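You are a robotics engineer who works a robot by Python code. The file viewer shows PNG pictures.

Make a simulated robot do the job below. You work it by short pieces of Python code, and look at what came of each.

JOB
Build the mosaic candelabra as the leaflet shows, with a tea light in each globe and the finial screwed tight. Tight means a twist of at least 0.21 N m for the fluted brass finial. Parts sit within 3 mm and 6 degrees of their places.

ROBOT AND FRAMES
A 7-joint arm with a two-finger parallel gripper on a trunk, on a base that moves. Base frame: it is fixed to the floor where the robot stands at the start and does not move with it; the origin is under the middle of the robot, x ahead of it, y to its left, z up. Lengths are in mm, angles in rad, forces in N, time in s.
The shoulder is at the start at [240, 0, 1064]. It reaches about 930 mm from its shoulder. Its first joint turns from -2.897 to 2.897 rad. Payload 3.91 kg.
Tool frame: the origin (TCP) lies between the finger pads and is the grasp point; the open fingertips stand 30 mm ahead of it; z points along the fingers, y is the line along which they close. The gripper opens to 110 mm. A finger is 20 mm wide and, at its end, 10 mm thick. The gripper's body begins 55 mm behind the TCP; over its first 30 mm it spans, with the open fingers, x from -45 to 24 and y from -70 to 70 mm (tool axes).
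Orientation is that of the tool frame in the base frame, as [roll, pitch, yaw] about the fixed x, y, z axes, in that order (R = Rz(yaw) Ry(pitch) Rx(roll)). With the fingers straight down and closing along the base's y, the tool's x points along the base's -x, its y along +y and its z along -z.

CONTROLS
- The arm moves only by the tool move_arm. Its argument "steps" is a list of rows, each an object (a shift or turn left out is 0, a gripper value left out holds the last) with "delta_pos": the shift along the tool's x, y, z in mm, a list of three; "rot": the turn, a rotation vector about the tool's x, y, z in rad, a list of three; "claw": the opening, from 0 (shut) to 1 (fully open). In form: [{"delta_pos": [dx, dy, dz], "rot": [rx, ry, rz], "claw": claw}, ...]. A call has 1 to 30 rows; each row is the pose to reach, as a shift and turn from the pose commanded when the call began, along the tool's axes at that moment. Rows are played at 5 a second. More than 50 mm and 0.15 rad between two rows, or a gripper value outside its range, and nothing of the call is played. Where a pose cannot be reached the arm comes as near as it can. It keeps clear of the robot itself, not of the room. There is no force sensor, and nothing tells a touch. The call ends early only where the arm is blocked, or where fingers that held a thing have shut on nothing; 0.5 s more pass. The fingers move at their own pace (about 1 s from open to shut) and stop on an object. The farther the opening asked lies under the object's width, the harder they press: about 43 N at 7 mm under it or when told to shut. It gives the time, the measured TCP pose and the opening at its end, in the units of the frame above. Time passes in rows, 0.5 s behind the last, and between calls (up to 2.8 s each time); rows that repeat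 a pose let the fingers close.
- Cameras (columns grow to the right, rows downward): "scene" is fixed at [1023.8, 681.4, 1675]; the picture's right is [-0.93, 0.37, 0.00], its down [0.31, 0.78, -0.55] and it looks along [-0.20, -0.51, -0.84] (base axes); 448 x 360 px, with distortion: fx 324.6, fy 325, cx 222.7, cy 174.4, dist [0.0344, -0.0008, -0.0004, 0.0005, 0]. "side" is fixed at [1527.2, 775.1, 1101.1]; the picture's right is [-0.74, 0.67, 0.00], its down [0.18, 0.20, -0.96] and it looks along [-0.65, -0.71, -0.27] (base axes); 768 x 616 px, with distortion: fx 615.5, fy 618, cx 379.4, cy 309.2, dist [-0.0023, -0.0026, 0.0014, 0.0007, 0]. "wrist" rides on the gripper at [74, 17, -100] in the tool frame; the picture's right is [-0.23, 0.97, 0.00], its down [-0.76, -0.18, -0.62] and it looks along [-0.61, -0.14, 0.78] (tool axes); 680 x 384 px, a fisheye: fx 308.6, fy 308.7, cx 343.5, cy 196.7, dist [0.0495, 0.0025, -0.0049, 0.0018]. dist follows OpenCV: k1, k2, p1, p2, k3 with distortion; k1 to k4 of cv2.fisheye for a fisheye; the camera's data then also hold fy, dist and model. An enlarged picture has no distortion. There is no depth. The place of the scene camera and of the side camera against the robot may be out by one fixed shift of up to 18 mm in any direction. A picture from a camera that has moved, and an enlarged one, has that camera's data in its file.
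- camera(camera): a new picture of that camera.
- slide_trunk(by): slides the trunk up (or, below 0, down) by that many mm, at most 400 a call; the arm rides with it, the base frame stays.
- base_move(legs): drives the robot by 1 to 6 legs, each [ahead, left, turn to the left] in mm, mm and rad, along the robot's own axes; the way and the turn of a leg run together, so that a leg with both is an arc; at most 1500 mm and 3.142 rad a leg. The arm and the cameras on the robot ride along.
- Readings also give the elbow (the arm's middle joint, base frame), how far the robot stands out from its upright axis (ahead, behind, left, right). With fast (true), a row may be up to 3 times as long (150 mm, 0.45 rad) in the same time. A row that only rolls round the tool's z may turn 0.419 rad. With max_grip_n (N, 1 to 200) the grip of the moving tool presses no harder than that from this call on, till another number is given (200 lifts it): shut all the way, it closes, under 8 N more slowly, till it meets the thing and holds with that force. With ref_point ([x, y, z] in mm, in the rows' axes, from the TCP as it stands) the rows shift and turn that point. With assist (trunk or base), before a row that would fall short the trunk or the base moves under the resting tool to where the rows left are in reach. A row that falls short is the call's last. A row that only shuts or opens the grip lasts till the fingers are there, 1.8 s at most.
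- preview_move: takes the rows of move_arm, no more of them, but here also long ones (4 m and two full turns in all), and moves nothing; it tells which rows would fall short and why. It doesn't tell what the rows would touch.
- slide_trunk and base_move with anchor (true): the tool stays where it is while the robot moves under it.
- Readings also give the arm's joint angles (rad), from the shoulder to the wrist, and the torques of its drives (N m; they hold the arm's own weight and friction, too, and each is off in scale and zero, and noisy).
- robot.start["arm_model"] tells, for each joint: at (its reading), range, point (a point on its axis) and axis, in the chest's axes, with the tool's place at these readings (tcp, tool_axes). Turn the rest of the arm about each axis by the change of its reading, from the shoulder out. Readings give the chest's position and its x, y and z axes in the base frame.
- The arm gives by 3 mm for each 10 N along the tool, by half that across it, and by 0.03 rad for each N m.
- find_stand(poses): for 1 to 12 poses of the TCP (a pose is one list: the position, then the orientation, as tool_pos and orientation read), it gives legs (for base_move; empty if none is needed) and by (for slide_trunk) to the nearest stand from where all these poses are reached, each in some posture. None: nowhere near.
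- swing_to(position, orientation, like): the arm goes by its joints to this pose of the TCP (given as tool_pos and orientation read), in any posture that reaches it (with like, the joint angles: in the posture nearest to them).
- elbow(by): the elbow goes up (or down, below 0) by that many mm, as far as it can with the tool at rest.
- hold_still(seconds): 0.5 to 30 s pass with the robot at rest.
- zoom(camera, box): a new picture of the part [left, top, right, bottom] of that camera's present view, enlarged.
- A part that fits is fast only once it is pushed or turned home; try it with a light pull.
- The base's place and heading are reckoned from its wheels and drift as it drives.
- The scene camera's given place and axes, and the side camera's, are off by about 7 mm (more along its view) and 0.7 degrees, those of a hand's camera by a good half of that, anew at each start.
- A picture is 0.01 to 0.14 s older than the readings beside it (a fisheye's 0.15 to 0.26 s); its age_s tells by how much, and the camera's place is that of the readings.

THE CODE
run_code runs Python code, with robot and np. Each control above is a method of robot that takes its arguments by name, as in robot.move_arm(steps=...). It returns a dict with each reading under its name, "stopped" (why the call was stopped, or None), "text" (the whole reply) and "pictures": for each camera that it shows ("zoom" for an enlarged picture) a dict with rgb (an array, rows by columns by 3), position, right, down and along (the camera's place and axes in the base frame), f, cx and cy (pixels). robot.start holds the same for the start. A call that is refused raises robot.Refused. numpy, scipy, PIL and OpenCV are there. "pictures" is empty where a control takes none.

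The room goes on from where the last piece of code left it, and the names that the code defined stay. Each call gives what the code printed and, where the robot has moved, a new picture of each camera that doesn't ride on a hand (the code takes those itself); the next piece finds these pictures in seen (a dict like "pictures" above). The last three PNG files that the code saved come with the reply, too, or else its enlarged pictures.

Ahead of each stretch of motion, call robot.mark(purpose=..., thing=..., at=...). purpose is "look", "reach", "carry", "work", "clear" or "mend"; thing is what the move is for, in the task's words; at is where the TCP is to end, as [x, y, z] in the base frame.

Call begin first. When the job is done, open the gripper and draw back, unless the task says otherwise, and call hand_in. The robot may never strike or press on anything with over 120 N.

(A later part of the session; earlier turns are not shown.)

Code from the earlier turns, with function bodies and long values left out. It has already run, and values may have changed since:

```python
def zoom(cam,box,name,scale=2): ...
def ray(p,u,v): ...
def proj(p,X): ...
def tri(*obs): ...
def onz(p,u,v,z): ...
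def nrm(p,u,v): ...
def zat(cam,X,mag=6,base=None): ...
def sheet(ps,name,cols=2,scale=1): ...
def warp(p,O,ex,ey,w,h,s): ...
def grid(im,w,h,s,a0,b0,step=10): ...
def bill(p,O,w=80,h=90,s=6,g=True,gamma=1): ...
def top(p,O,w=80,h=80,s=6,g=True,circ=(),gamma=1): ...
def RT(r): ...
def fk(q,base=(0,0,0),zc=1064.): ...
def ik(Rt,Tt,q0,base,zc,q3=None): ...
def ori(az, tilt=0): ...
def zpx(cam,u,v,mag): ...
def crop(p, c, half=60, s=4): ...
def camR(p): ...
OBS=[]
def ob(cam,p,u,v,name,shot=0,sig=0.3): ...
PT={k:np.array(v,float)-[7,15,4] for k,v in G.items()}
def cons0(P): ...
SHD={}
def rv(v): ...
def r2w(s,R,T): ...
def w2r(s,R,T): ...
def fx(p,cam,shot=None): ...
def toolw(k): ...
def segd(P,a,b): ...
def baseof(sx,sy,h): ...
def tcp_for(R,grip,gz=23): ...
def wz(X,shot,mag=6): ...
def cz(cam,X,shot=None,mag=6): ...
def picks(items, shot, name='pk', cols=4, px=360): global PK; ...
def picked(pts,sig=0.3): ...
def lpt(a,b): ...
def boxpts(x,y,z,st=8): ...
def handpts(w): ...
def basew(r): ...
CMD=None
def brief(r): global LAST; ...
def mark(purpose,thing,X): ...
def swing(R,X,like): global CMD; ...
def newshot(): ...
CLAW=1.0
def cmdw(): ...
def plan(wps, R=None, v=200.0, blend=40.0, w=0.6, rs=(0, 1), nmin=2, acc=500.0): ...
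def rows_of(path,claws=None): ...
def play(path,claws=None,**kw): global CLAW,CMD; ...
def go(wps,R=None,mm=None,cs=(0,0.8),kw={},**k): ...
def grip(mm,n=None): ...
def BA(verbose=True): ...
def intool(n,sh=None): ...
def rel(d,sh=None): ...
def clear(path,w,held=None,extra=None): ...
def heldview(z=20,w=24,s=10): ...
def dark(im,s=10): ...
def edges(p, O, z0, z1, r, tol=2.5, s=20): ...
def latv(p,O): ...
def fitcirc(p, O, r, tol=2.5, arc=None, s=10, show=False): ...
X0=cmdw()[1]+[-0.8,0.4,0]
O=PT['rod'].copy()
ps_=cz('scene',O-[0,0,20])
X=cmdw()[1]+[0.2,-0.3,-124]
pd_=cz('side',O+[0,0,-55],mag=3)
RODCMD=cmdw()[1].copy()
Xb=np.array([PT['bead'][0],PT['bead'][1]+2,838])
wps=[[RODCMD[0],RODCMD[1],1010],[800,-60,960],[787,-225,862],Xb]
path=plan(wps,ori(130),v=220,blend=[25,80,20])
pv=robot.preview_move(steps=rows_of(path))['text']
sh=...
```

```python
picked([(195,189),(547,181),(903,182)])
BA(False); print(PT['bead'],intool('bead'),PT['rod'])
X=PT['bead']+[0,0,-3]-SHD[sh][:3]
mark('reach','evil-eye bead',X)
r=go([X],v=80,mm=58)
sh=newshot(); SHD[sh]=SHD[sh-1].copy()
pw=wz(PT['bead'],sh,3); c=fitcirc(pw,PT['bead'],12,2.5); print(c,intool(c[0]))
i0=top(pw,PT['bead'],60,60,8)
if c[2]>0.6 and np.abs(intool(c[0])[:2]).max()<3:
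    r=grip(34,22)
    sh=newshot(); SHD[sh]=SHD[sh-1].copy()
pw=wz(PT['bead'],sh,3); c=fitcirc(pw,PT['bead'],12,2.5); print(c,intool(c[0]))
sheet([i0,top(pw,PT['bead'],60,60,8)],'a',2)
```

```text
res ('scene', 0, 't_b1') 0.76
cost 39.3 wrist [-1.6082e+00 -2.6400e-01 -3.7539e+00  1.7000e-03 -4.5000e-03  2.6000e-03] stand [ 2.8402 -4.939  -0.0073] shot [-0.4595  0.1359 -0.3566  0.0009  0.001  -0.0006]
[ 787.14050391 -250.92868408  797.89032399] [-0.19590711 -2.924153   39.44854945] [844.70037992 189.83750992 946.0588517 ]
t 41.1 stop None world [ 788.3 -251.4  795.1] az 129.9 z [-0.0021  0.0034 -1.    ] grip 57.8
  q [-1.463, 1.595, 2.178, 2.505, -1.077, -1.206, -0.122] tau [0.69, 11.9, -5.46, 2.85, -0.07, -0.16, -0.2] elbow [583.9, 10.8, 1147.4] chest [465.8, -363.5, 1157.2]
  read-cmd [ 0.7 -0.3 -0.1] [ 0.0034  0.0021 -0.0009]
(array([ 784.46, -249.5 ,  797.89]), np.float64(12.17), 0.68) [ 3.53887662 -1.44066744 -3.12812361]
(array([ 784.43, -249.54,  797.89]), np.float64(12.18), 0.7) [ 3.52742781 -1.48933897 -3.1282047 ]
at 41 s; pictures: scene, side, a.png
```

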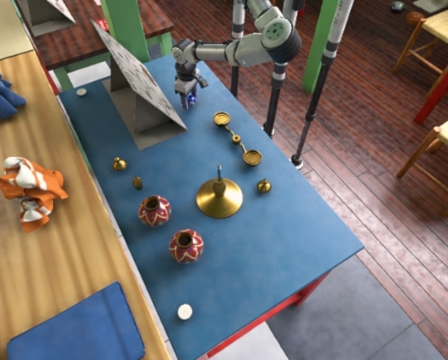

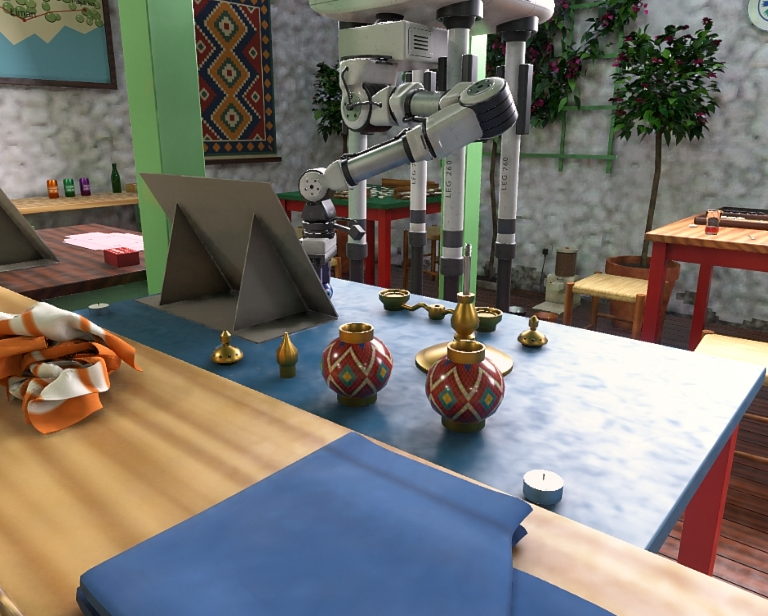

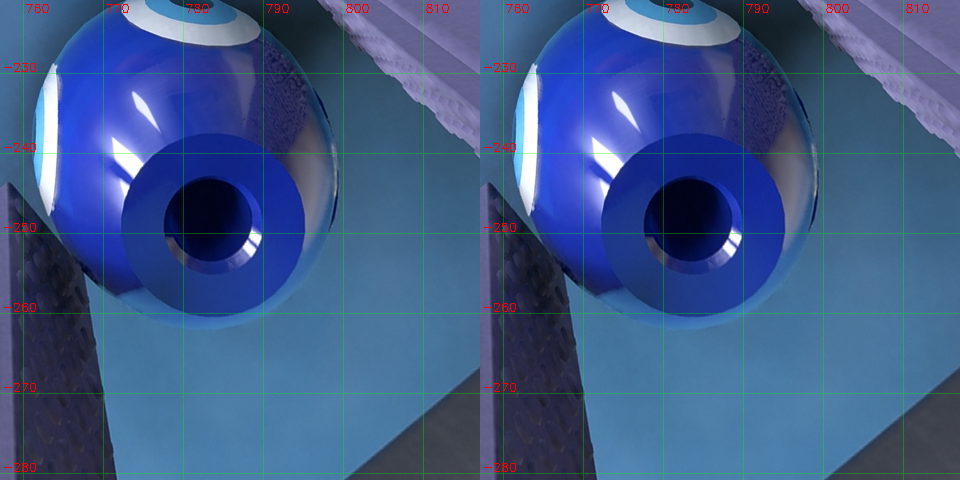

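```python
pw=wz(PT['bead'],sh,3); c=fitcirc(pw,PT['bead'],12,2.5); print(c,intool(c[0]),pw['age_s'])
picks([('wrist','bead',40,1),('scene','t_a4',40,0),('scene','t_a3',40,0),('side','t_a4',40,0)],sh,cols=4)
```

```text
(array([ 784.32, -249.61,  797.89]), np.float64(12.14), 0.68) [ 3.5442699  -1.61863066 -3.12816553] 0.246
at 41 s; pictures: pk.png
```

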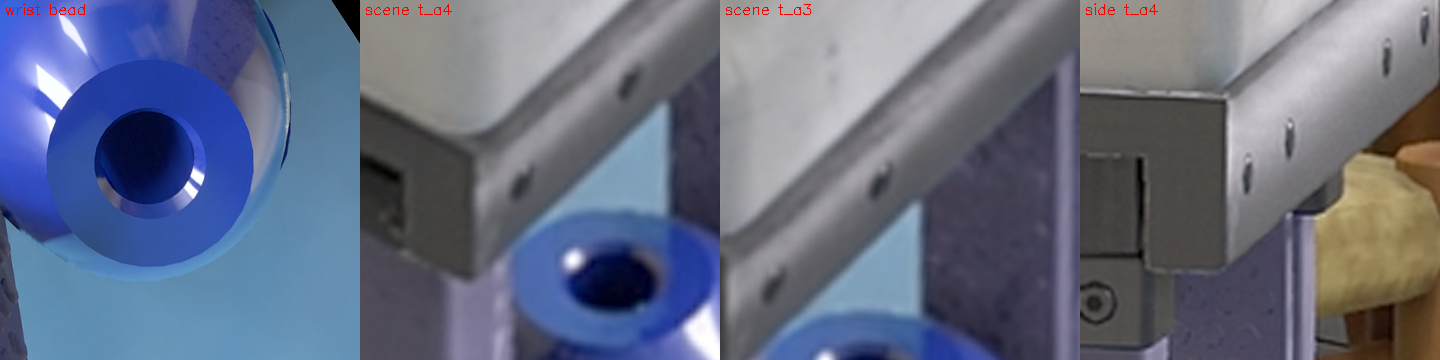

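```python
picked([(521,183),(879,181),(1248,174)],0.4); BA(False); d=intool('bead'); print(d)
R_,T_=cmdw(); X=rel([d[0],d[1],0])
r=play([(R_,(T_+X)/2),(R_,X)],[52/110,47/110])
r=grip(34,22)
sh=newshot(); SHD[sh]=SHD[sh-1].copy()
pw=wz(PT['bead'],sh,3); c=fitcirc(pw,PT['bead'],11.8,2.5); print(c,intool(c[0]))
sheet([top(pw,PT['bead'],60,60,8),top(cz('scene',PT['bead']),PT['bead'],60,60,8)],'a',2)
```

```text
res ('scene', 0, 't_b1') 0.76
cost 41.2 wrist [-1.5934e+00 -2.2990e-01 -3.8554e+00  1.8000e-03 -4.3000e-03  2.6000e-03] stand [ 3.6824 -5.4113 -0.0073] shot [ 1.3514e+00  4.6250e-01  2.4320e-01 -1.0000e-04  3.0000e-04 -1.0000e-04]
[ 1.79095736 -2.4161568  -2.25071883]
t 42.1 stop None world [ 787.4 -252.1  795.5] az 129.9 z [-0.0021  0.0034 -1.    ] grip 47.0
  q [-1.466, 1.595, 2.183, 2.513, -1.068, -1.208, -0.127] tau [0.62, 11.76, -5.31, 2.94, -0.11, -0.25, -0.17] elbow [580.5, 13.1, 1145.1] chest [465.8, -363.5, 1157.2]
  read-cmd [ 2.  -0.3  0.2] [ 0.0034  0.0021 -0.0009]
t 42.7 stop None world [ 787.5 -252.   795.5] az 129.9 z [-0.0021  0.0034 -1.    ] grip 44.0
  q [-1.466, 1.595, 2.183, 2.513, -1.068, -1.208, -0.129] tau [0.65, 12.08, -5.4, 3.02, -0.13, -0.23, -0.16] elbow [580.5, 13.1, 1145.1] chest [465.8, -363.5, 1157.2]
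  read-cmd [ 2.1 -0.2  0.2] [ 0.0034  0.0021 -0.0009]
(array([ 788.69, -251.47,  797.6 ]), np.float64(12.05), 0.99) [ 0.1649043  -0.10399475 -1.85613099]
at 43 s; pictures: scene, side, a.png
```

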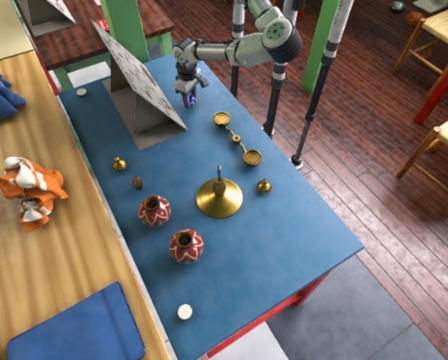

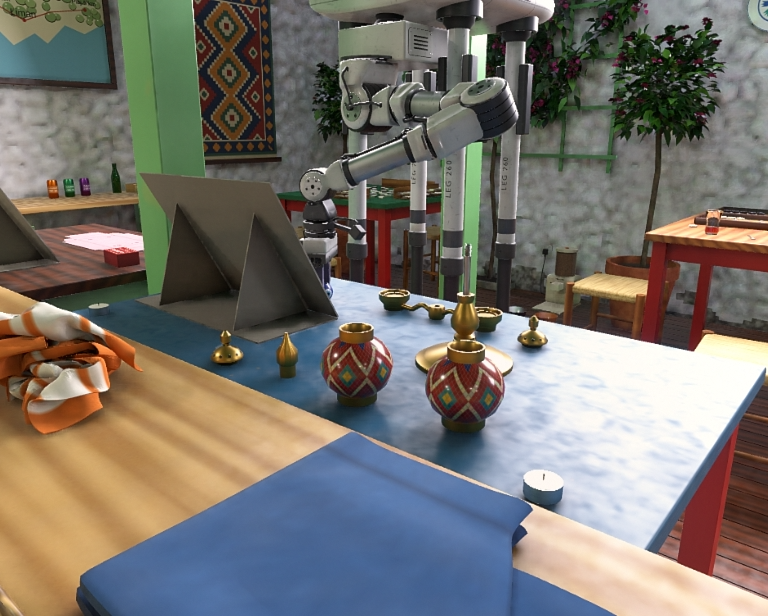

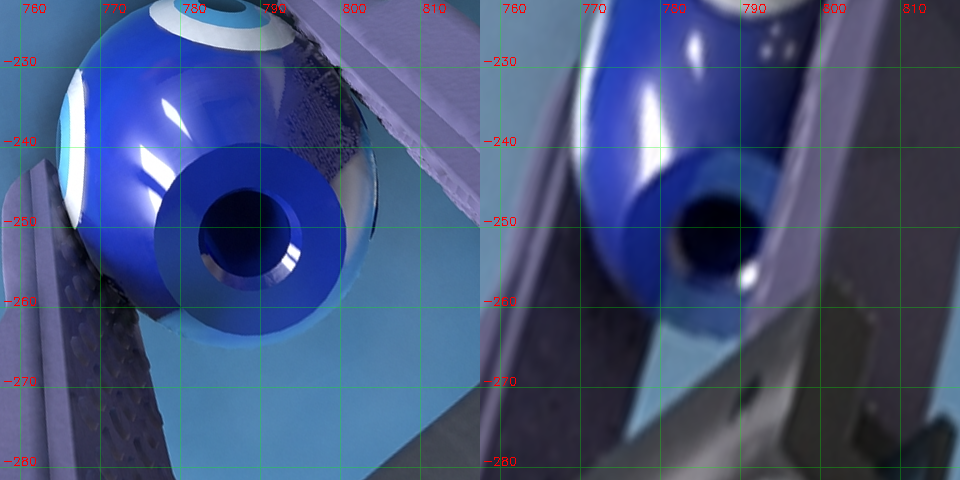

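```python
OBS[:]=[(o[0],o[1],o[2],o[3],1.5) if (o[0]=='wrist' and o[1] in (3,5)) else o for o in OBS]
print([(o[1],o[2],o[4]) for o in OBS if o[0]=='wrist' and o[1]>1])
def soft(path):
    (Ra,Ta),(Rb_,Tb)=path[-2],path[-1]
    return path[:-1]+[(Rb_,Tb+(Ta-Tb)*0.2),(Rb_,Tb+(Ta-Tb)*0.02),(Rb_,Tb)]
def go(wps,R=None,mm=None,cs=(0,0.7),kw={},tail=True,**k):
    path=plan(wps,R,**k)
    if tail: path=soft(path)
    n=len(path)
    cl=None if mm is None else [CLAW+(mm/110-CLAW)*np.clip(((i+1)/n-cs[0])/(cs[1]-cs[0]),0,1) for i in range(n)]
    return play(path,cl,**kw)
Xr=np.array([RODCMD[0],RODCMD[1],990.])
wps=[[789,-245,835],[800,-80,935],[840,170,1015],Xr]
path=plan(wps,ori(142.5),v=200,blend=[25,80,20]); print(len(path),clear(path,45),[p[1].round().tolist() for p in path[-6:]])
mark('carry','evil-eye bead',Xr-[0,0,84])
r=go(wps,ori(142.5),v=200,blend=[25,80,20])
sh=newshot(); O=PT['rod'].copy()
pd_=cz('side',O+[0,0,15]); ps_=cz('scene',O); pw=wz(O,sh,2)
sheet([bill(p,O+[0,0,5],80,120,6) for p in [pd_,ps_]]+[bill(pw,O+[0,0,-30],80,240,3)],'a',3)
```

```text
[(2, 'bal', 0.3), (2, 'tea2', 0.3), (3, 'bal', 1.5), (5, 'bal2', 1.5), (13, 'bead', 0.3)]
16 [40, 48, 55, 60, 65, 73, 93, 117, 138, 160, 182, 207, 235, 264, 279, 282] [[822.0, 55.0, 978.0], [827.0, 91.0, 990.0], [833.0, 126.0, 1001.0], [839.0, 161.0, 1011.0], [843.0, 184.0, 997.0], [844.0, 190.0, 990.0]]
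t 46.4 stop None world [843.5 189.9 989.2] az 142.4 z [ 4.e-04  5.e-04 -1.e+00] grip 44.0
  q [-1.611, 1.799, 1.773, 1.326, -1.845, -1.435, 1.114] tau [1.15, 20.33, -8.07, -2.91, -0.02, -0.12, -0.14] elbow [535.4, 5.5, 1233.3] chest [465.5, -362.0, 1159.1]
  read-cmd [-0.9  0.1 -0.8] [ 0.0005 -0.0004 -0.0024]
at 46 s; pictures: scene, side, a.png
```

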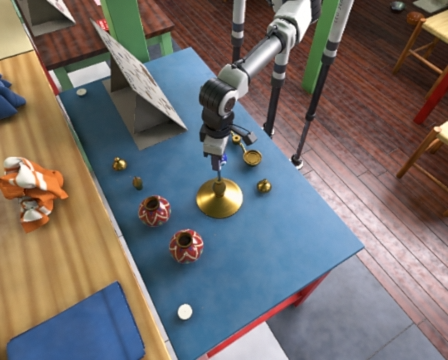

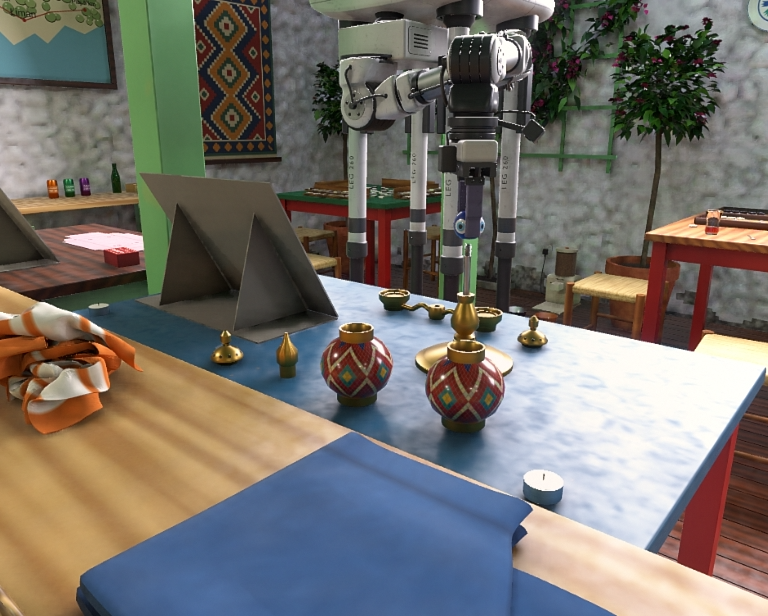

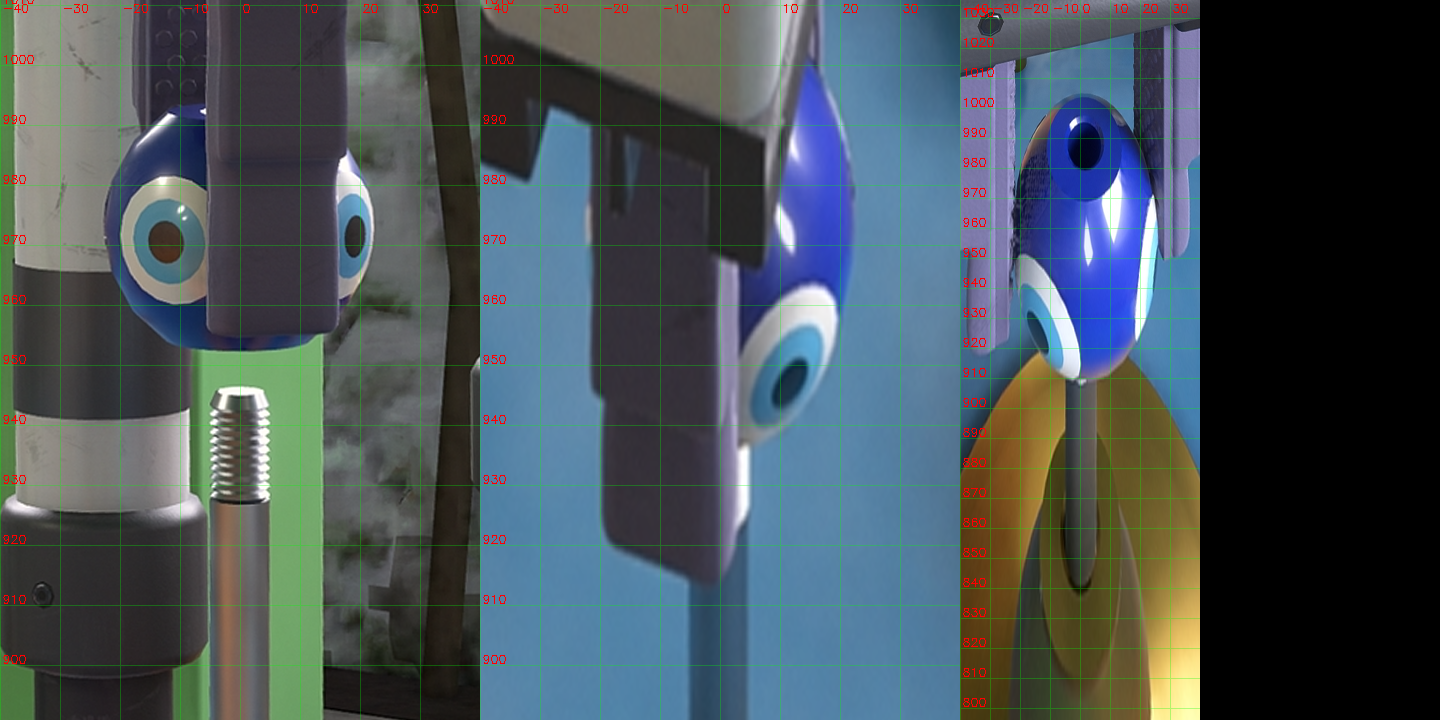

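```python
R,T=toolw(sh); pw=wz(O+[0,0,10],sh,2.5)
c=fitcirc(pw,T+R@[0,0,-2],12,2.5); lv=latv(pw,O)
print(c,intool(c[0]),'bead lat',(c[0][:2]-O[:2])@lv,'rod',edges(pw,O,895,905,5),edges(pw,O,872,885,5,1),lv)
print('side',edges(pd_,O,972,974,22.4,1.5),edges(pd_,O,912,925,5),latv(pd_,O))
```

```text
(array([843.22, 190.07, 991.2 ]), np.float64(12.05), 0.98) [ 0.34771467 -0.08530025 -2.0000509 ] bead lat 1.2146531986767508 rod (np.float64(0.2), np.float64(10.4)) (np.float64(0.16), np.float64(10.4)) [-0.7792216  -0.62674851]
side (np.float64(-0.26), np.float64(44.96)) (np.float64(-0.34), np.float64(10.32)) [-0.64189667  0.76679114]
at 46 s; pictures: 212_zoom.png
```

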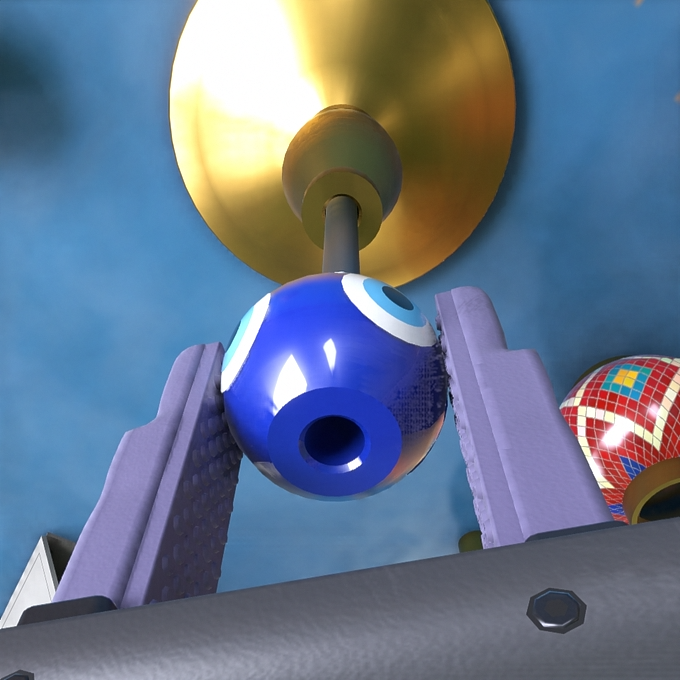

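```python
X0=cmdw()[1]+[0.75,0.3,0]
mark('carry','evil-eye bead',X0-[0,0,84.3])
r=go([X0-[0,0,3],X0-[0,0,22]],v=35,blend=2,tail=False)
dz=(RT(r)[1]-CMD[1])[2]; sh=newshot(); R,T=toolw(sh); pw=wz(T,sh,2.5); c=fitcirc(pw,T+R@[0,0,-2],12,2.5); print(c,intool(c[0]))
if dz<1.5 and np.abs(intool(c[0])[:2]).max()<1:
    r=go([X0-[0,0,84.3]],v=60)
sh=newshot()
pd_=cz('side',O+[0,0,-45]); print(edges(pd_,O,905,920,5))
sheet([bill(pd_,O+[0,0,-45],80,120,6)],'a',1)
```

```text
t 47.9 stop None world [845.1 189.2 968.2] az 142.4 z [ 4.e-04  5.e-04 -1.e+00] grip 44.0
  q [-1.606, 1.765, 1.787, 1.325, -1.815, -1.412, 1.108] tau [0.76, 20.48, -8.15, -2.65, -0.01, -0.1, -0.12] elbow [536.4, 4.0, 1222.3] chest [465.5, -362.1, 1159.1]
  read-cmd [-0.  -0.9  0.2] [ 0.0005 -0.0004 -0.0024]
(array([844.84, 189.36, 970.2 ]), np.float64(12.05), 1.0) [ 0.3288152  -0.06860799 -2.00004101]
t 49.9 stop None world [846.1 190.4 907.1] az 142.4 z [ 4.e-04  5.e-04 -1.e+00] grip 44.0
  q [-1.59, 1.691, 1.859, 1.316, -1.765, -1.326, 1.101] tau [1.26, 21.09, -8.17, -2.12, -0.15, -0.1, -0.14] elbow [541.3, 12.9, 1193.0] chest [465.0, -363.0, 1159.2]
  read-cmd [0.9 0.3 1.4] [ 0.0005 -0.0004 -0.0024]
(np.float64(-0.45), np.float64(11.01))
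at 50 s; pictures: scene, side, a.png
```

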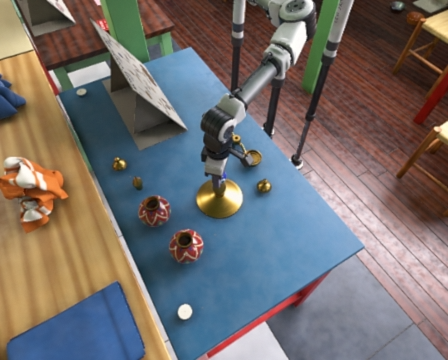

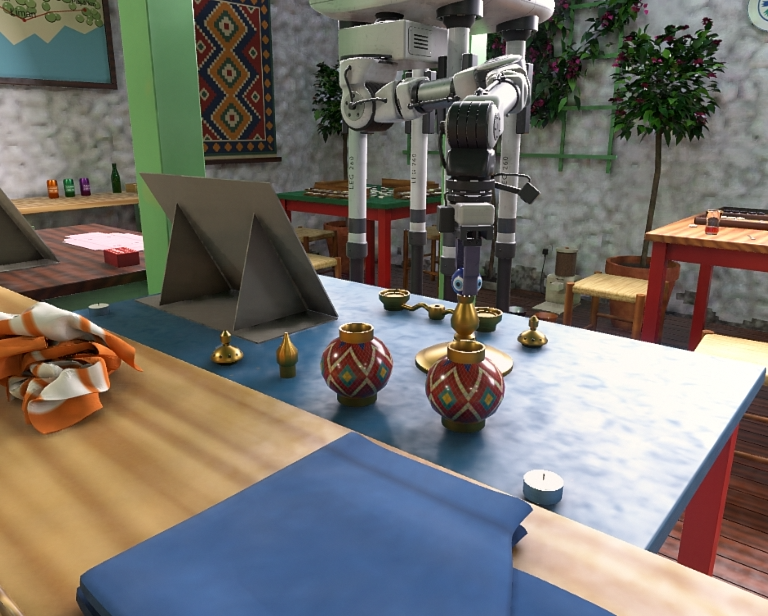

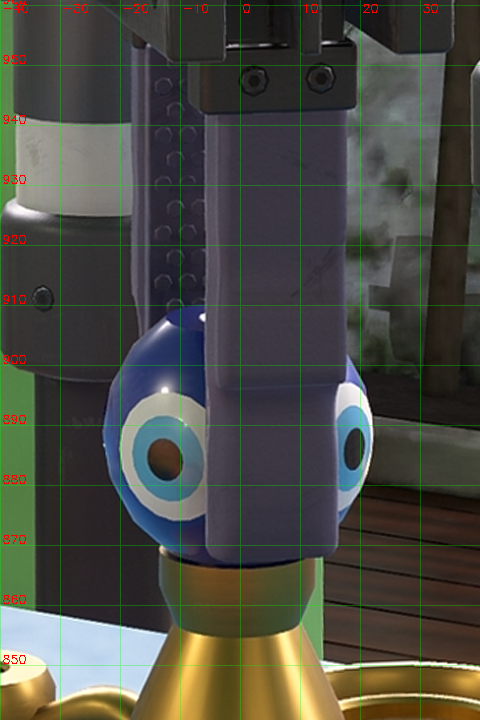

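```python
RODCMD=cmdw()[1].copy()
mark('clear','evil-eye bead',RODCMD+[0,0,85])
r=grip(60)
Xh=np.array([PT['hub'][0],PT['hub'][1],828])
wps=[[RODCMD[0],RODCMD[1],1012],[720,20,930],Xh]
path=plan(wps,ori(98),v=200,blend=[25,50],rs=(0.2,0.9)); print([p[1].round().tolist() for p in path])
mark('reach','twin-cup arm',Xh-[0,0,34])
r=go(wps,ori(98),v=200,blend=[25,50],rs=(0.2,0.9))
sh=newshot()
picks([('wrist','hub',40,1),('scene','hub',40,1),('scene','t_a4',40,0),('scene','t_a1',40,0),('side','t_a4',40,0),('side','t_a1',40,0),('side','rod',40,0),('scene','rod',40,1)],sh,cols=4)
sheet([bill(cz('side',O-[0,0,40]),O-[0,0,40],80,110,6)],'b',1)
```

```text
t 50.6 stop None world [846.2 190.4 907.1] az 142.4 z [ 4.e-04  5.e-04 -1.e+00] grip 60.2
  q [-1.59, 1.689, 1.857, 1.314, -1.765, -1.326, 1.103] tau [0.58, 21.09, -7.93, -1.92, -0.12, -0.22, -0.15] elbow [541.3, 12.9, 1193.0] chest [464.9, -363.1, 1159.2]
  read-cmd [1.  0.3 1.4] [ 0.0005 -0.0004 -0.0024]
[[845.0, 190.0, 915.0], [845.0, 190.0, 944.0], [845.0, 190.0, 982.0], [833.0, 174.0, 1004.0], [812.0, 145.0, 990.0], [791.0, 117.0, 977.0], [770.0, 88.0, 963.0], [749.0, 59.0, 949.0], [729.0, 33.0, 930.0], [715.0, 15.0, 900.0], [707.0, 5.0, 864.0], [702.0, -1.0, 837.0], [700.0, -3.0, 828.0]]
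t 53.7 stop None world [699.3  -4.1 828.9] az 98.0 z [-0.0014 -0.0012 -1.    ] grip 60.2
  q [-2.037, 1.77, 2.061, 2.18, -1.454, -1.059, 1.44] tau [0.52, 14.46, -7.01, 0.06, -0.1, -0.17, -0.2] elbow [389.0, -37.8, 1214.2] chest [465.2, -363.9, 1158.2]
  read-cmd [-0.6 -0.9  0.9] [-0.0012  0.0014  0.0003]
at 54 s; pictures: scene, side, pk.png, b.png
```

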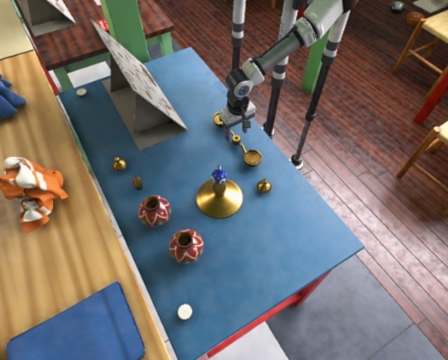

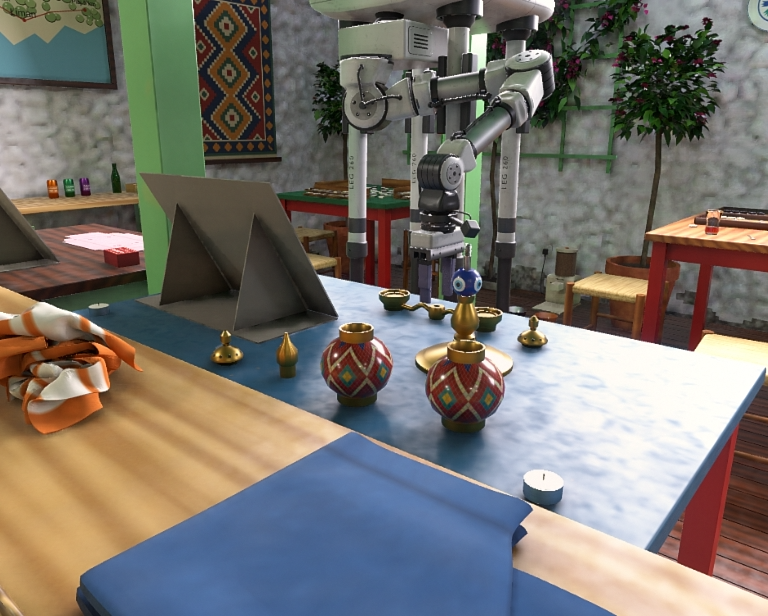

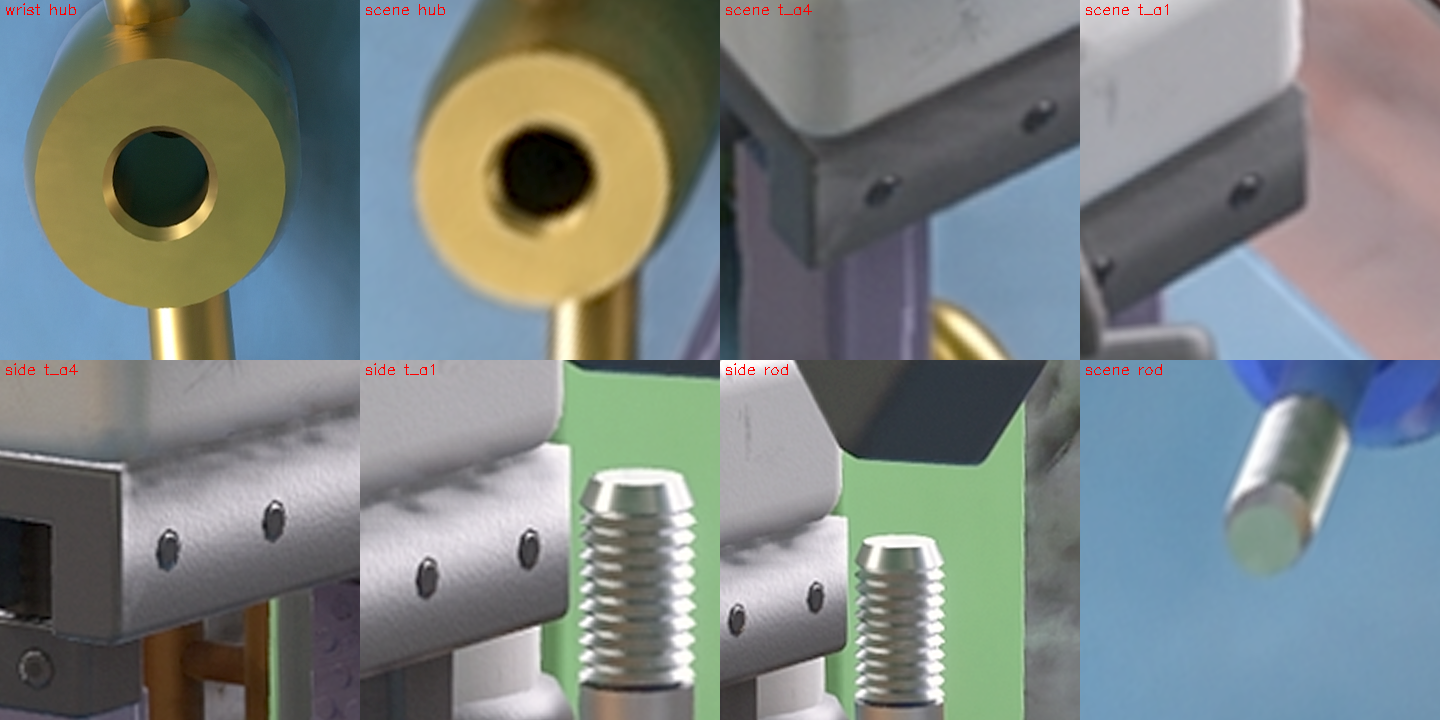

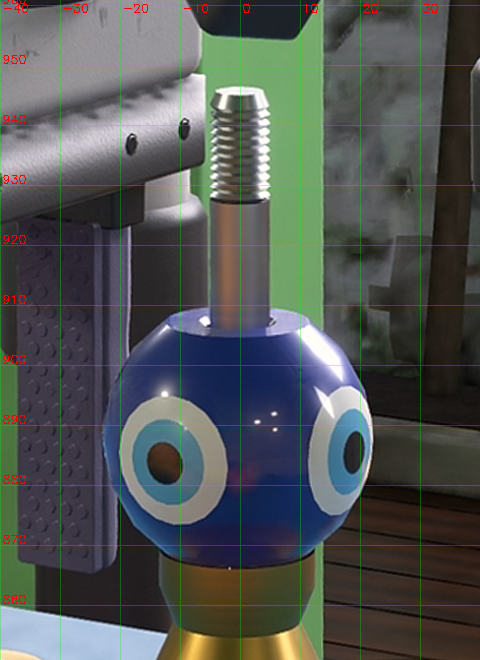

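```python
picked([(160.5,183),(542,178),(882,190),(1246,190),(168.5,549),(528.5,549)])
BA(False); d=intool('hub'); print(PT['hub'],d,PT['rod'],PT['spA'])
X=rel(d-[0,0,9.5])
mark('reach','twin-cup arm',X)
r=go([X],v=80,mm=44)
def shot2():
    global sh
    sh=newshot(); SHD[sh]=SHD.get(sh-1,np.zeros(6)).copy(); return sh
shot2()
pw=wz(PT['hub'],sh,3); c=fitcirc(pw,PT['hub'],14,2.5); print(c,intool(c[0]))
i0=top(pw,PT['hub'],60,60,8)
if c[2]>0.6 and np.abs(intool(c[0])[:2]).max()<2:
    r=grip(22,43); shot2()
pw=wz(PT['hub'],sh,3); c=fitcirc(pw,PT['hub'],14,2.5); print(c,intool(c[0]))
sheet([i0,top(pw,PT['hub'],60,60,8)],'a',2)
```

```text
res ('scene', 0, 't_b1') 0.79
cost 41.3 wrist [-1.6099e+00 -1.9860e-01 -4.0024e+00  2.0000e-03 -3.6000e-03  2.5000e-03] stand [ 4.333  -5.6857 -0.0075] shot [ 1.4709e+00  6.7200e-02 -6.7710e-01 -3.0000e-04 -2.0000e-04  1.0000e-04]
[700.00936665  -3.48648874 783.71472328] [ 1.06699725 -1.20091028 44.50862421] [845.30753726 189.59256677 945.95442343] [1093.27105283   -4.91315949  759.57171645]
t 55.5 stop None world [700.7  -1.5 793. ] az 98.0 z [-0.0031 -0.0035 -1.    ] grip 45.6
  q [-2.014, 1.703, 2.126, 2.135, -1.379, -1.035, 1.428] tau [0.94, 14.45, -6.75, 0.25, -0.06, -0.13, -0.19] elbow [394.6, -31.0, 1189.2] chest [465.2, -363.9, 1158.1]
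  read-cmd [1.5 1.2 0. ] [-0.0035  0.0031  0.0003]
(array([701.87,  -0.91, 783.71]), np.float64(13.75), 0.98) [ 0.56358093 -0.15202879  8.61168566]
t 56.3 stop None world [700.6  -1.4 793. ] az 98.1 z [-0.0019  0.0018 -1.    ] grip 31.7
  q [-2.014, 1.703, 2.128, 2.136, -1.372, -1.033, 1.424] tau [0.47, 14.25, -7.26, 0.61, -0.03, 0.08, -0.15] elbow [392.4, -32.9, 1189.4] chest [465.2, -363.9, 1158.2]
  read-cmd [1.4 1.3 0. ] [0.0017 0.0019 0.0013]
(array([702.13,  -1.46, 783.71]), np.float64(13.87), 0.99) [-0.17401407  0.0956776   8.61251771]
at 56 s; pictures: scene, side, a.png
```

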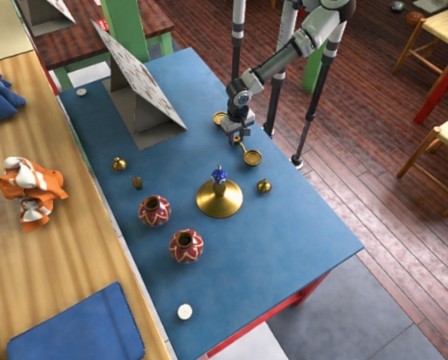

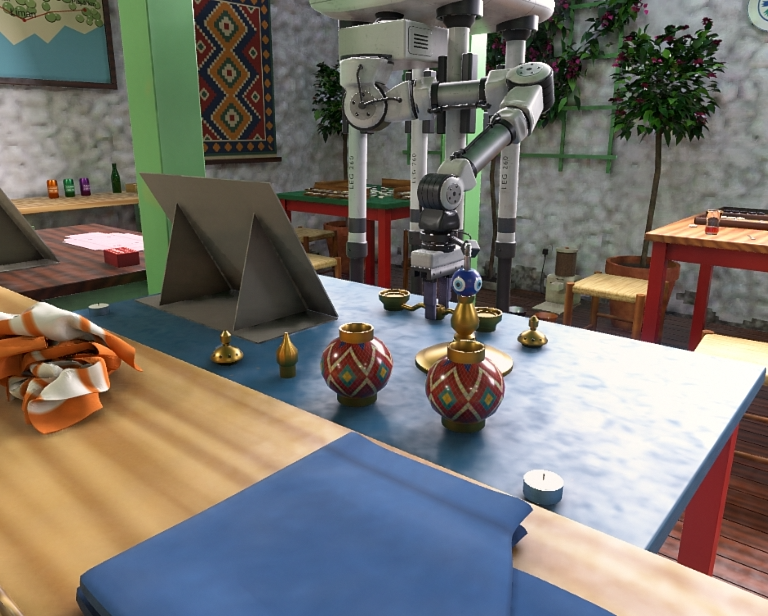

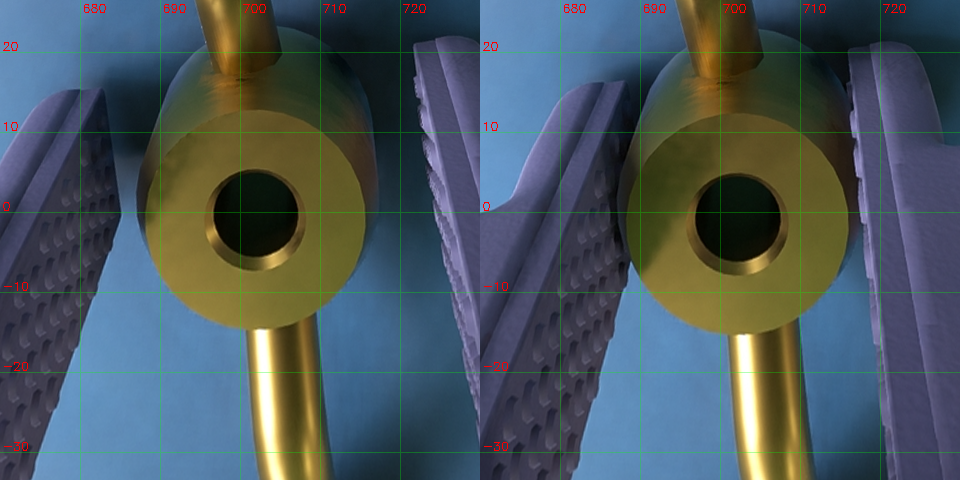

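```python
Xr=np.array([RODCMD[0]-0.4,RODCMD[1]-0.2,990.])
wps=[[700,0,860],[735,90,1008],[838,182,1010],Xr]
path=plan(wps,v=150,blend=[50,60,15],acc=300); print([p[1].round().tolist() for p in path])
mark('carry','twin-cup arm',Xr-[0,0,50])
r=go(wps,v=150,blend=[50,60,15],acc=300)
sh=newshot(); O=PT['rod'].copy(); R,T=toolw(sh)
pd_=cz('side',O+[0,0,15],mag=4); ps_=cz('scene',O); pw=wz(O+[0,0,10],sh,2.5)
c=fitcirc(pw,T+R@[0,0,8.6],13.9,2.5); lv=latv(pw,O)
print(c,intool(c[0]),'hub lat',(c[0][:2]-O[:2])@lv,'rod',edges(pw,O,912,920,5),lv)
sheet([bill(pd_,O+[0,0,15],240,80,6)],'a',1)
sheet([bill(ps_,O+[0,0,5],80,120,6),bill(pw,O+[0,0,0],80,120,6)],'b',2)
```

```text
[[699.0, -2.0, 799.0], [699.0, -2.0, 816.0], [701.0, 2.0, 843.0], [704.0, 10.0, 870.0], [709.0, 22.0, 896.0], [714.0, 37.0, 920.0], [720.0, 51.0, 944.0], [726.0, 66.0, 968.0], [737.0, 84.0, 988.0], [753.0, 103.0, 1002.0], [772.0, 123.0, 1008.0], [794.0, 142.0, 1009.0], [815.0, 162.0, 1010.0], [835.0, 180.0, 1008.0], [843.0, 188.0, 995.0], [845.0, 190.0, 990.0]]
t 60.4 stop None world [844.8 189.9 992. ] az 98.1 z [-0.0019  0.0018 -1.    ] grip 31.3
  q [-1.613, 1.796, 1.763, 1.328, -1.836, -1.445, 1.888] tau [1.1, 21.42, -9.14, -2.82, -0.04, -0.19, -0.2] elbow [535.1, 2.7, 1234.9] chest [466.8, -363.9, 1159.1]
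  read-cmd [0. 0. 2.] [0.0017 0.0019 0.0013]
(array([844.86, 189.84, 983.4 ]), np.float64(13.86), 0.99) [-0.13287219  0.05799669  8.59966999] hub lat 0.4713873996866676 rod (np.float64(-0.16), np.float64(6.4)) [-0.99428917  0.10671952]
at 60 s; pictures: scene, side, a.png, b.png
```

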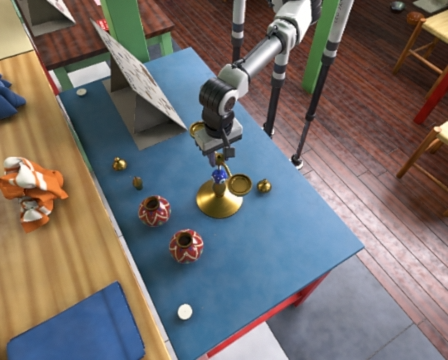

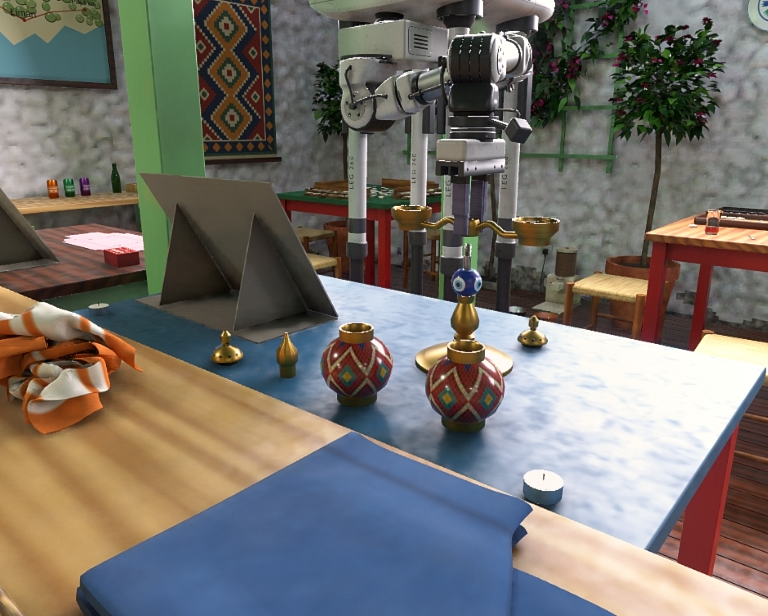

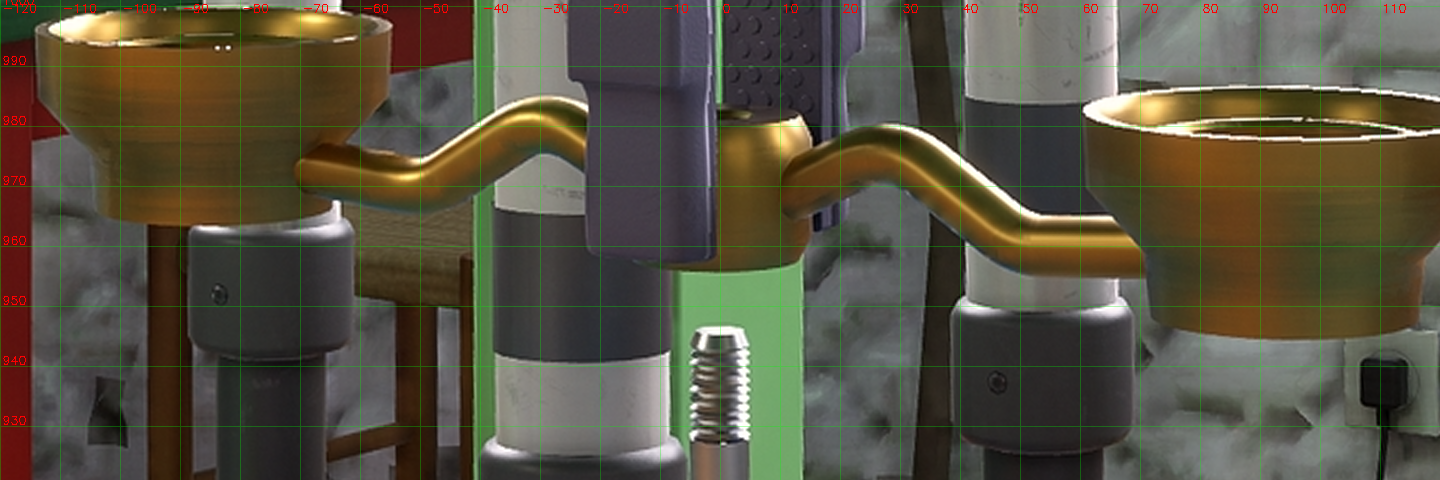

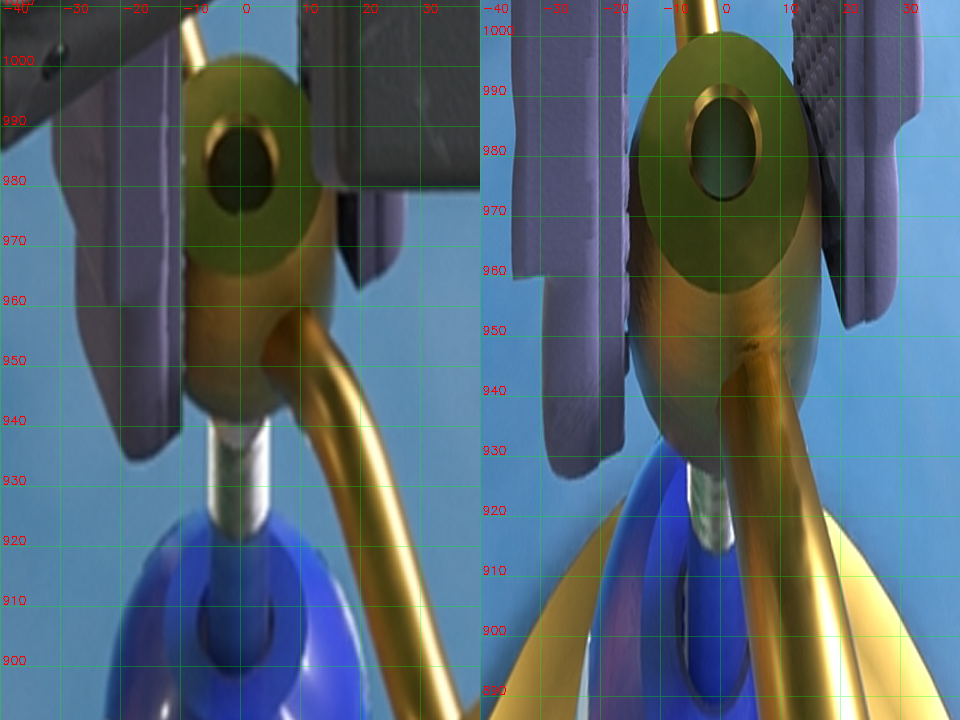

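```python
print(fitcirc(ps_,[O[0],O[1]-1,981.5],13.9,2.5,arc=[(120,300)]),edges(pd_,O,912,925,5))
X0=cmdw()[1]+[0.6,1.4,0]
mark('carry','twin-cup arm',X0-[0,0,49.5])
r=go([X0-[0,0,4],X0-[0,0,22]],v=35,blend=2)
dz=(RT(r)[1]-CMD[1])[2]; sh=newshot(); R,T=toolw(sh); pw=wz(T,sh,2.5); c=fitcirc(pw,T+R@[0,0,8.6],13.9,2.5); print(c,intool(c[0]))
if dz<3 and np.abs(intool(c[0])[:2]).max()<0.7:
    r=go([X0-[0,0,49.5]],v=45)
sh=newshot()
pd_=cz('side',O+[0,0,-25],mag=4)
sheet([bill(pd_,O+[0,0,-25],240,80,6)],'a',1)
```

```text
(array([844.67, 187.93, 981.5 ]), np.float64(13.92), 0.87) (np.float64(-0.39), np.float64(10.38))
t 62.1 stop None world [846.3 189.7 968.2] az 98.1 z [-1.6e-03 -2.0e-04 -1.0e+00] grip 31.3
  q [-1.607, 1.758, 1.777, 1.325, -1.803, -1.422, 1.883] tau [0.98, 22.69, -9.28, -2.55, -0.16, -0.26, -0.19] elbow [536.5, 7.0, 1217.9] chest [466.8, -363.9, 1159.1]
  read-cmd [ 0.9 -1.6  0.2] [-0.0002  0.0016  0.0013]
(array([846.36, 189.62, 959.6 ]), np.float64(13.87), 1.0) [-0.12450348  0.05831215  8.59991804]
t 63.6 stop None world [845.3 190.5 940.3] az 98.1 z [-0.0019  0.0018 -1.    ] grip 31.3
  q [-1.6, 1.728, 1.812, 1.323, -1.784, -1.381, 1.881] tau [0.98, 21.48, -8.63, -2.31, -0.24, -0.14, -0.1] elbow [538.0, 9.3, 1207.4] chest [466.6, -364.1, 1159.6]
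  read-cmd [-0.1 -0.8 -0.2] [0.0017 0.0019 0.0013]
at 64 s; pictures: scene, side, a.png
```

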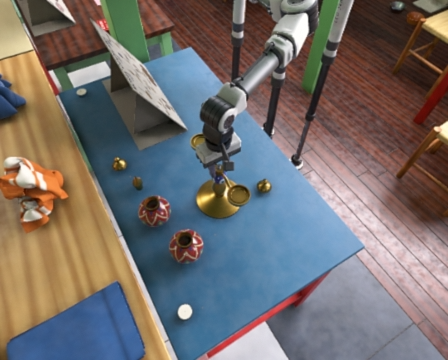

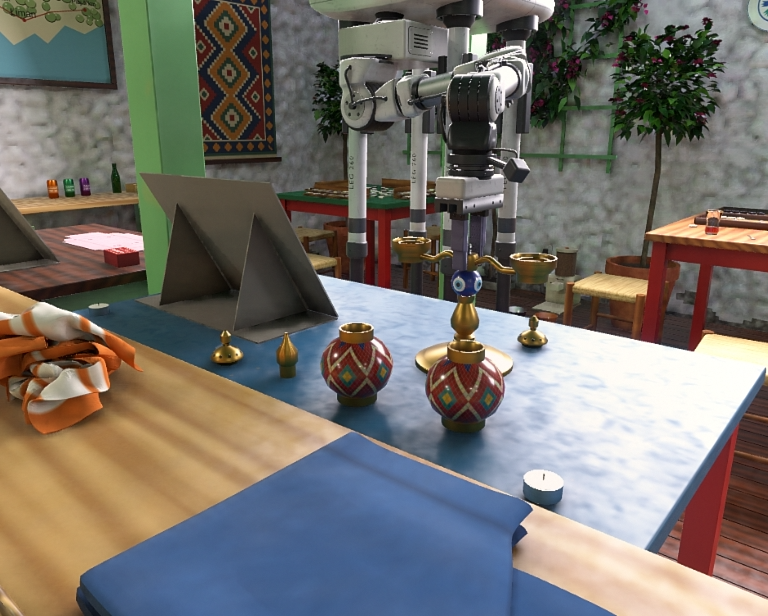

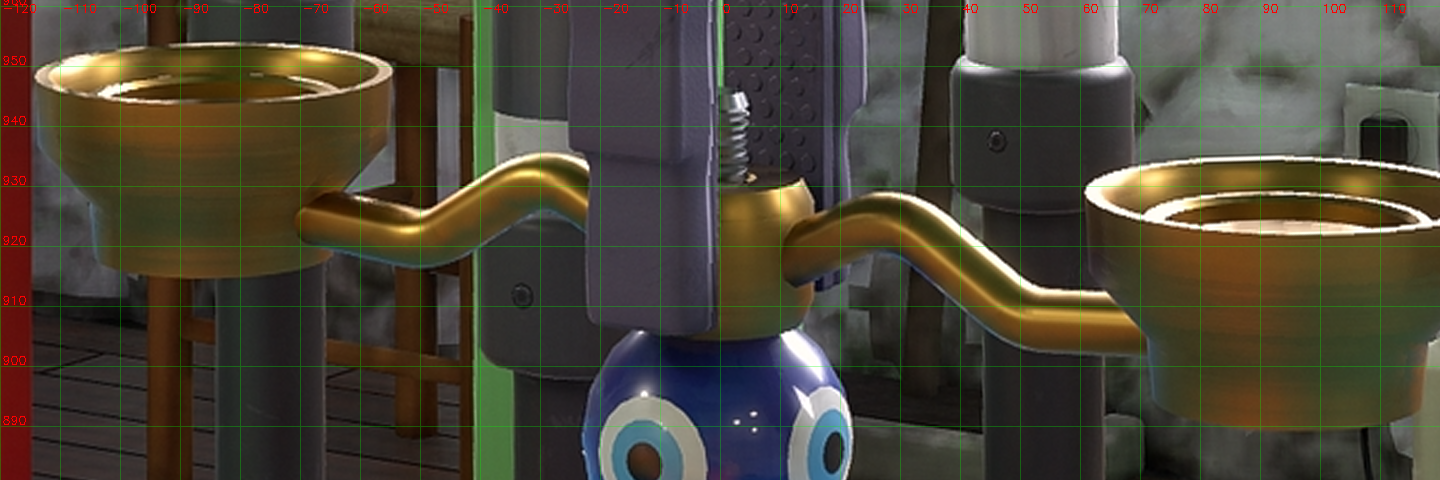

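```python
RODCMD=cmdw()[1].copy()
mark('clear','twin-cup arm',RODCMD+[0,0,55])
r=grip(54)
Xf=np.array([PT['fin'][0],PT['fin'][1],862])
wps=[[RODCMD[0],RODCMD[1],1015],[1060,58,975],Xf]
path=plan(wps,ori(215),v=200,blend=[25,70],rs=(0.15,0.97),w=0.72); print([p[1].round().tolist() for p in path],clear(path,60))
pv=robot.preview_move(steps=rows_of(path))['text']; print(pv)
if pv.startswith('every') and min(clear(path,60))>30:
    mark('reach','fluted brass finial',Xf-[0,0,53])
    r=go(wps,ori(215),v=200,blend=[25,70],rs=(0.15,0.97),w=0.72)
    sh=newshot()
    picks([('wrist','fin',40,1),('side','t_b1',40,0),('side','t_b4',40,0),('scene','t_b4',40,0),('side','rod',40,0),('scene','rod',40,1)],sh,cols=3)
    Of=PT['fin']-[0,0,27.5]
    sheet([top(wz(Of,sh,4),Of,50,50,12),bill(cz('side',Of),Of,60,80,8)],'b',2)
```

```text
t 64.4 stop None world [845.7 189.7 940.3] az 98.1 z [-0.0019  0.0018 -1.    ] grip 53.9
  q [-1.6, 1.726, 1.812, 1.321, -1.782, -1.381, 1.881] tau [0.5, 20.52, -7.96, -1.98, -0.1, -0.19, -0.14] elbow [540.0, 10.1, 1206.9] chest [466.6, -364.2, 1159.5]
  read-cmd [ 0.3 -1.6 -0.2] [0.0017 0.0019 0.0013]
[[845.0, 191.0, 946.0], [845.0, 191.0, 964.0], [845.0, 191.0, 987.0], [851.0, 188.0, 1008.0], [870.0, 176.0, 1010.0], [889.0, 164.0, 1007.0], [909.0, 152.0, 1003.0], [928.0, 140.0, 1000.0], [947.0, 128.0, 996.0], [967.0, 116.0, 992.0], [986.0, 104.0, 989.0], [1006.0, 92.0, 985.0], [1024.0, 80.0, 978.0], [1041.0, 70.0, 967.0], [1055.0, 62.0, 950.0], [1064.0, 56.0, 930.0], [1069.0, 53.0, 908.0], [1073.0, 52.0, 885.0], [1075.0, 50.0, 868.0], [1076.0, 50.0, 862.0]] [277, 279, 283, 281, 265, 246, 226, 209, 185, 162, 144, 132, 126, 115, 110, 113, 112, 99, 96, 97]
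every row is in reach
t 69.0 stop None world [1075.9   50.   861.4] az -145.2 z [-0.0024 -0.0036 -1.    ] grip 53.9
  q [-1.009, 1.67, 2.037, 1.058, -1.904, -1.223, -0.445] tau [0.14, 22.43, -6.57, -2.82, -0.07, -0.11, -0.12] elbow [742.9, -32.6, 1178.9] chest [466.7, -364.1, 1159.4]
  read-cmd [-0.  -0.  -0.6] [-0.0036  0.0023 -0.0028]
at 69 s; pictures: scene, side, pk.png, b.png
```

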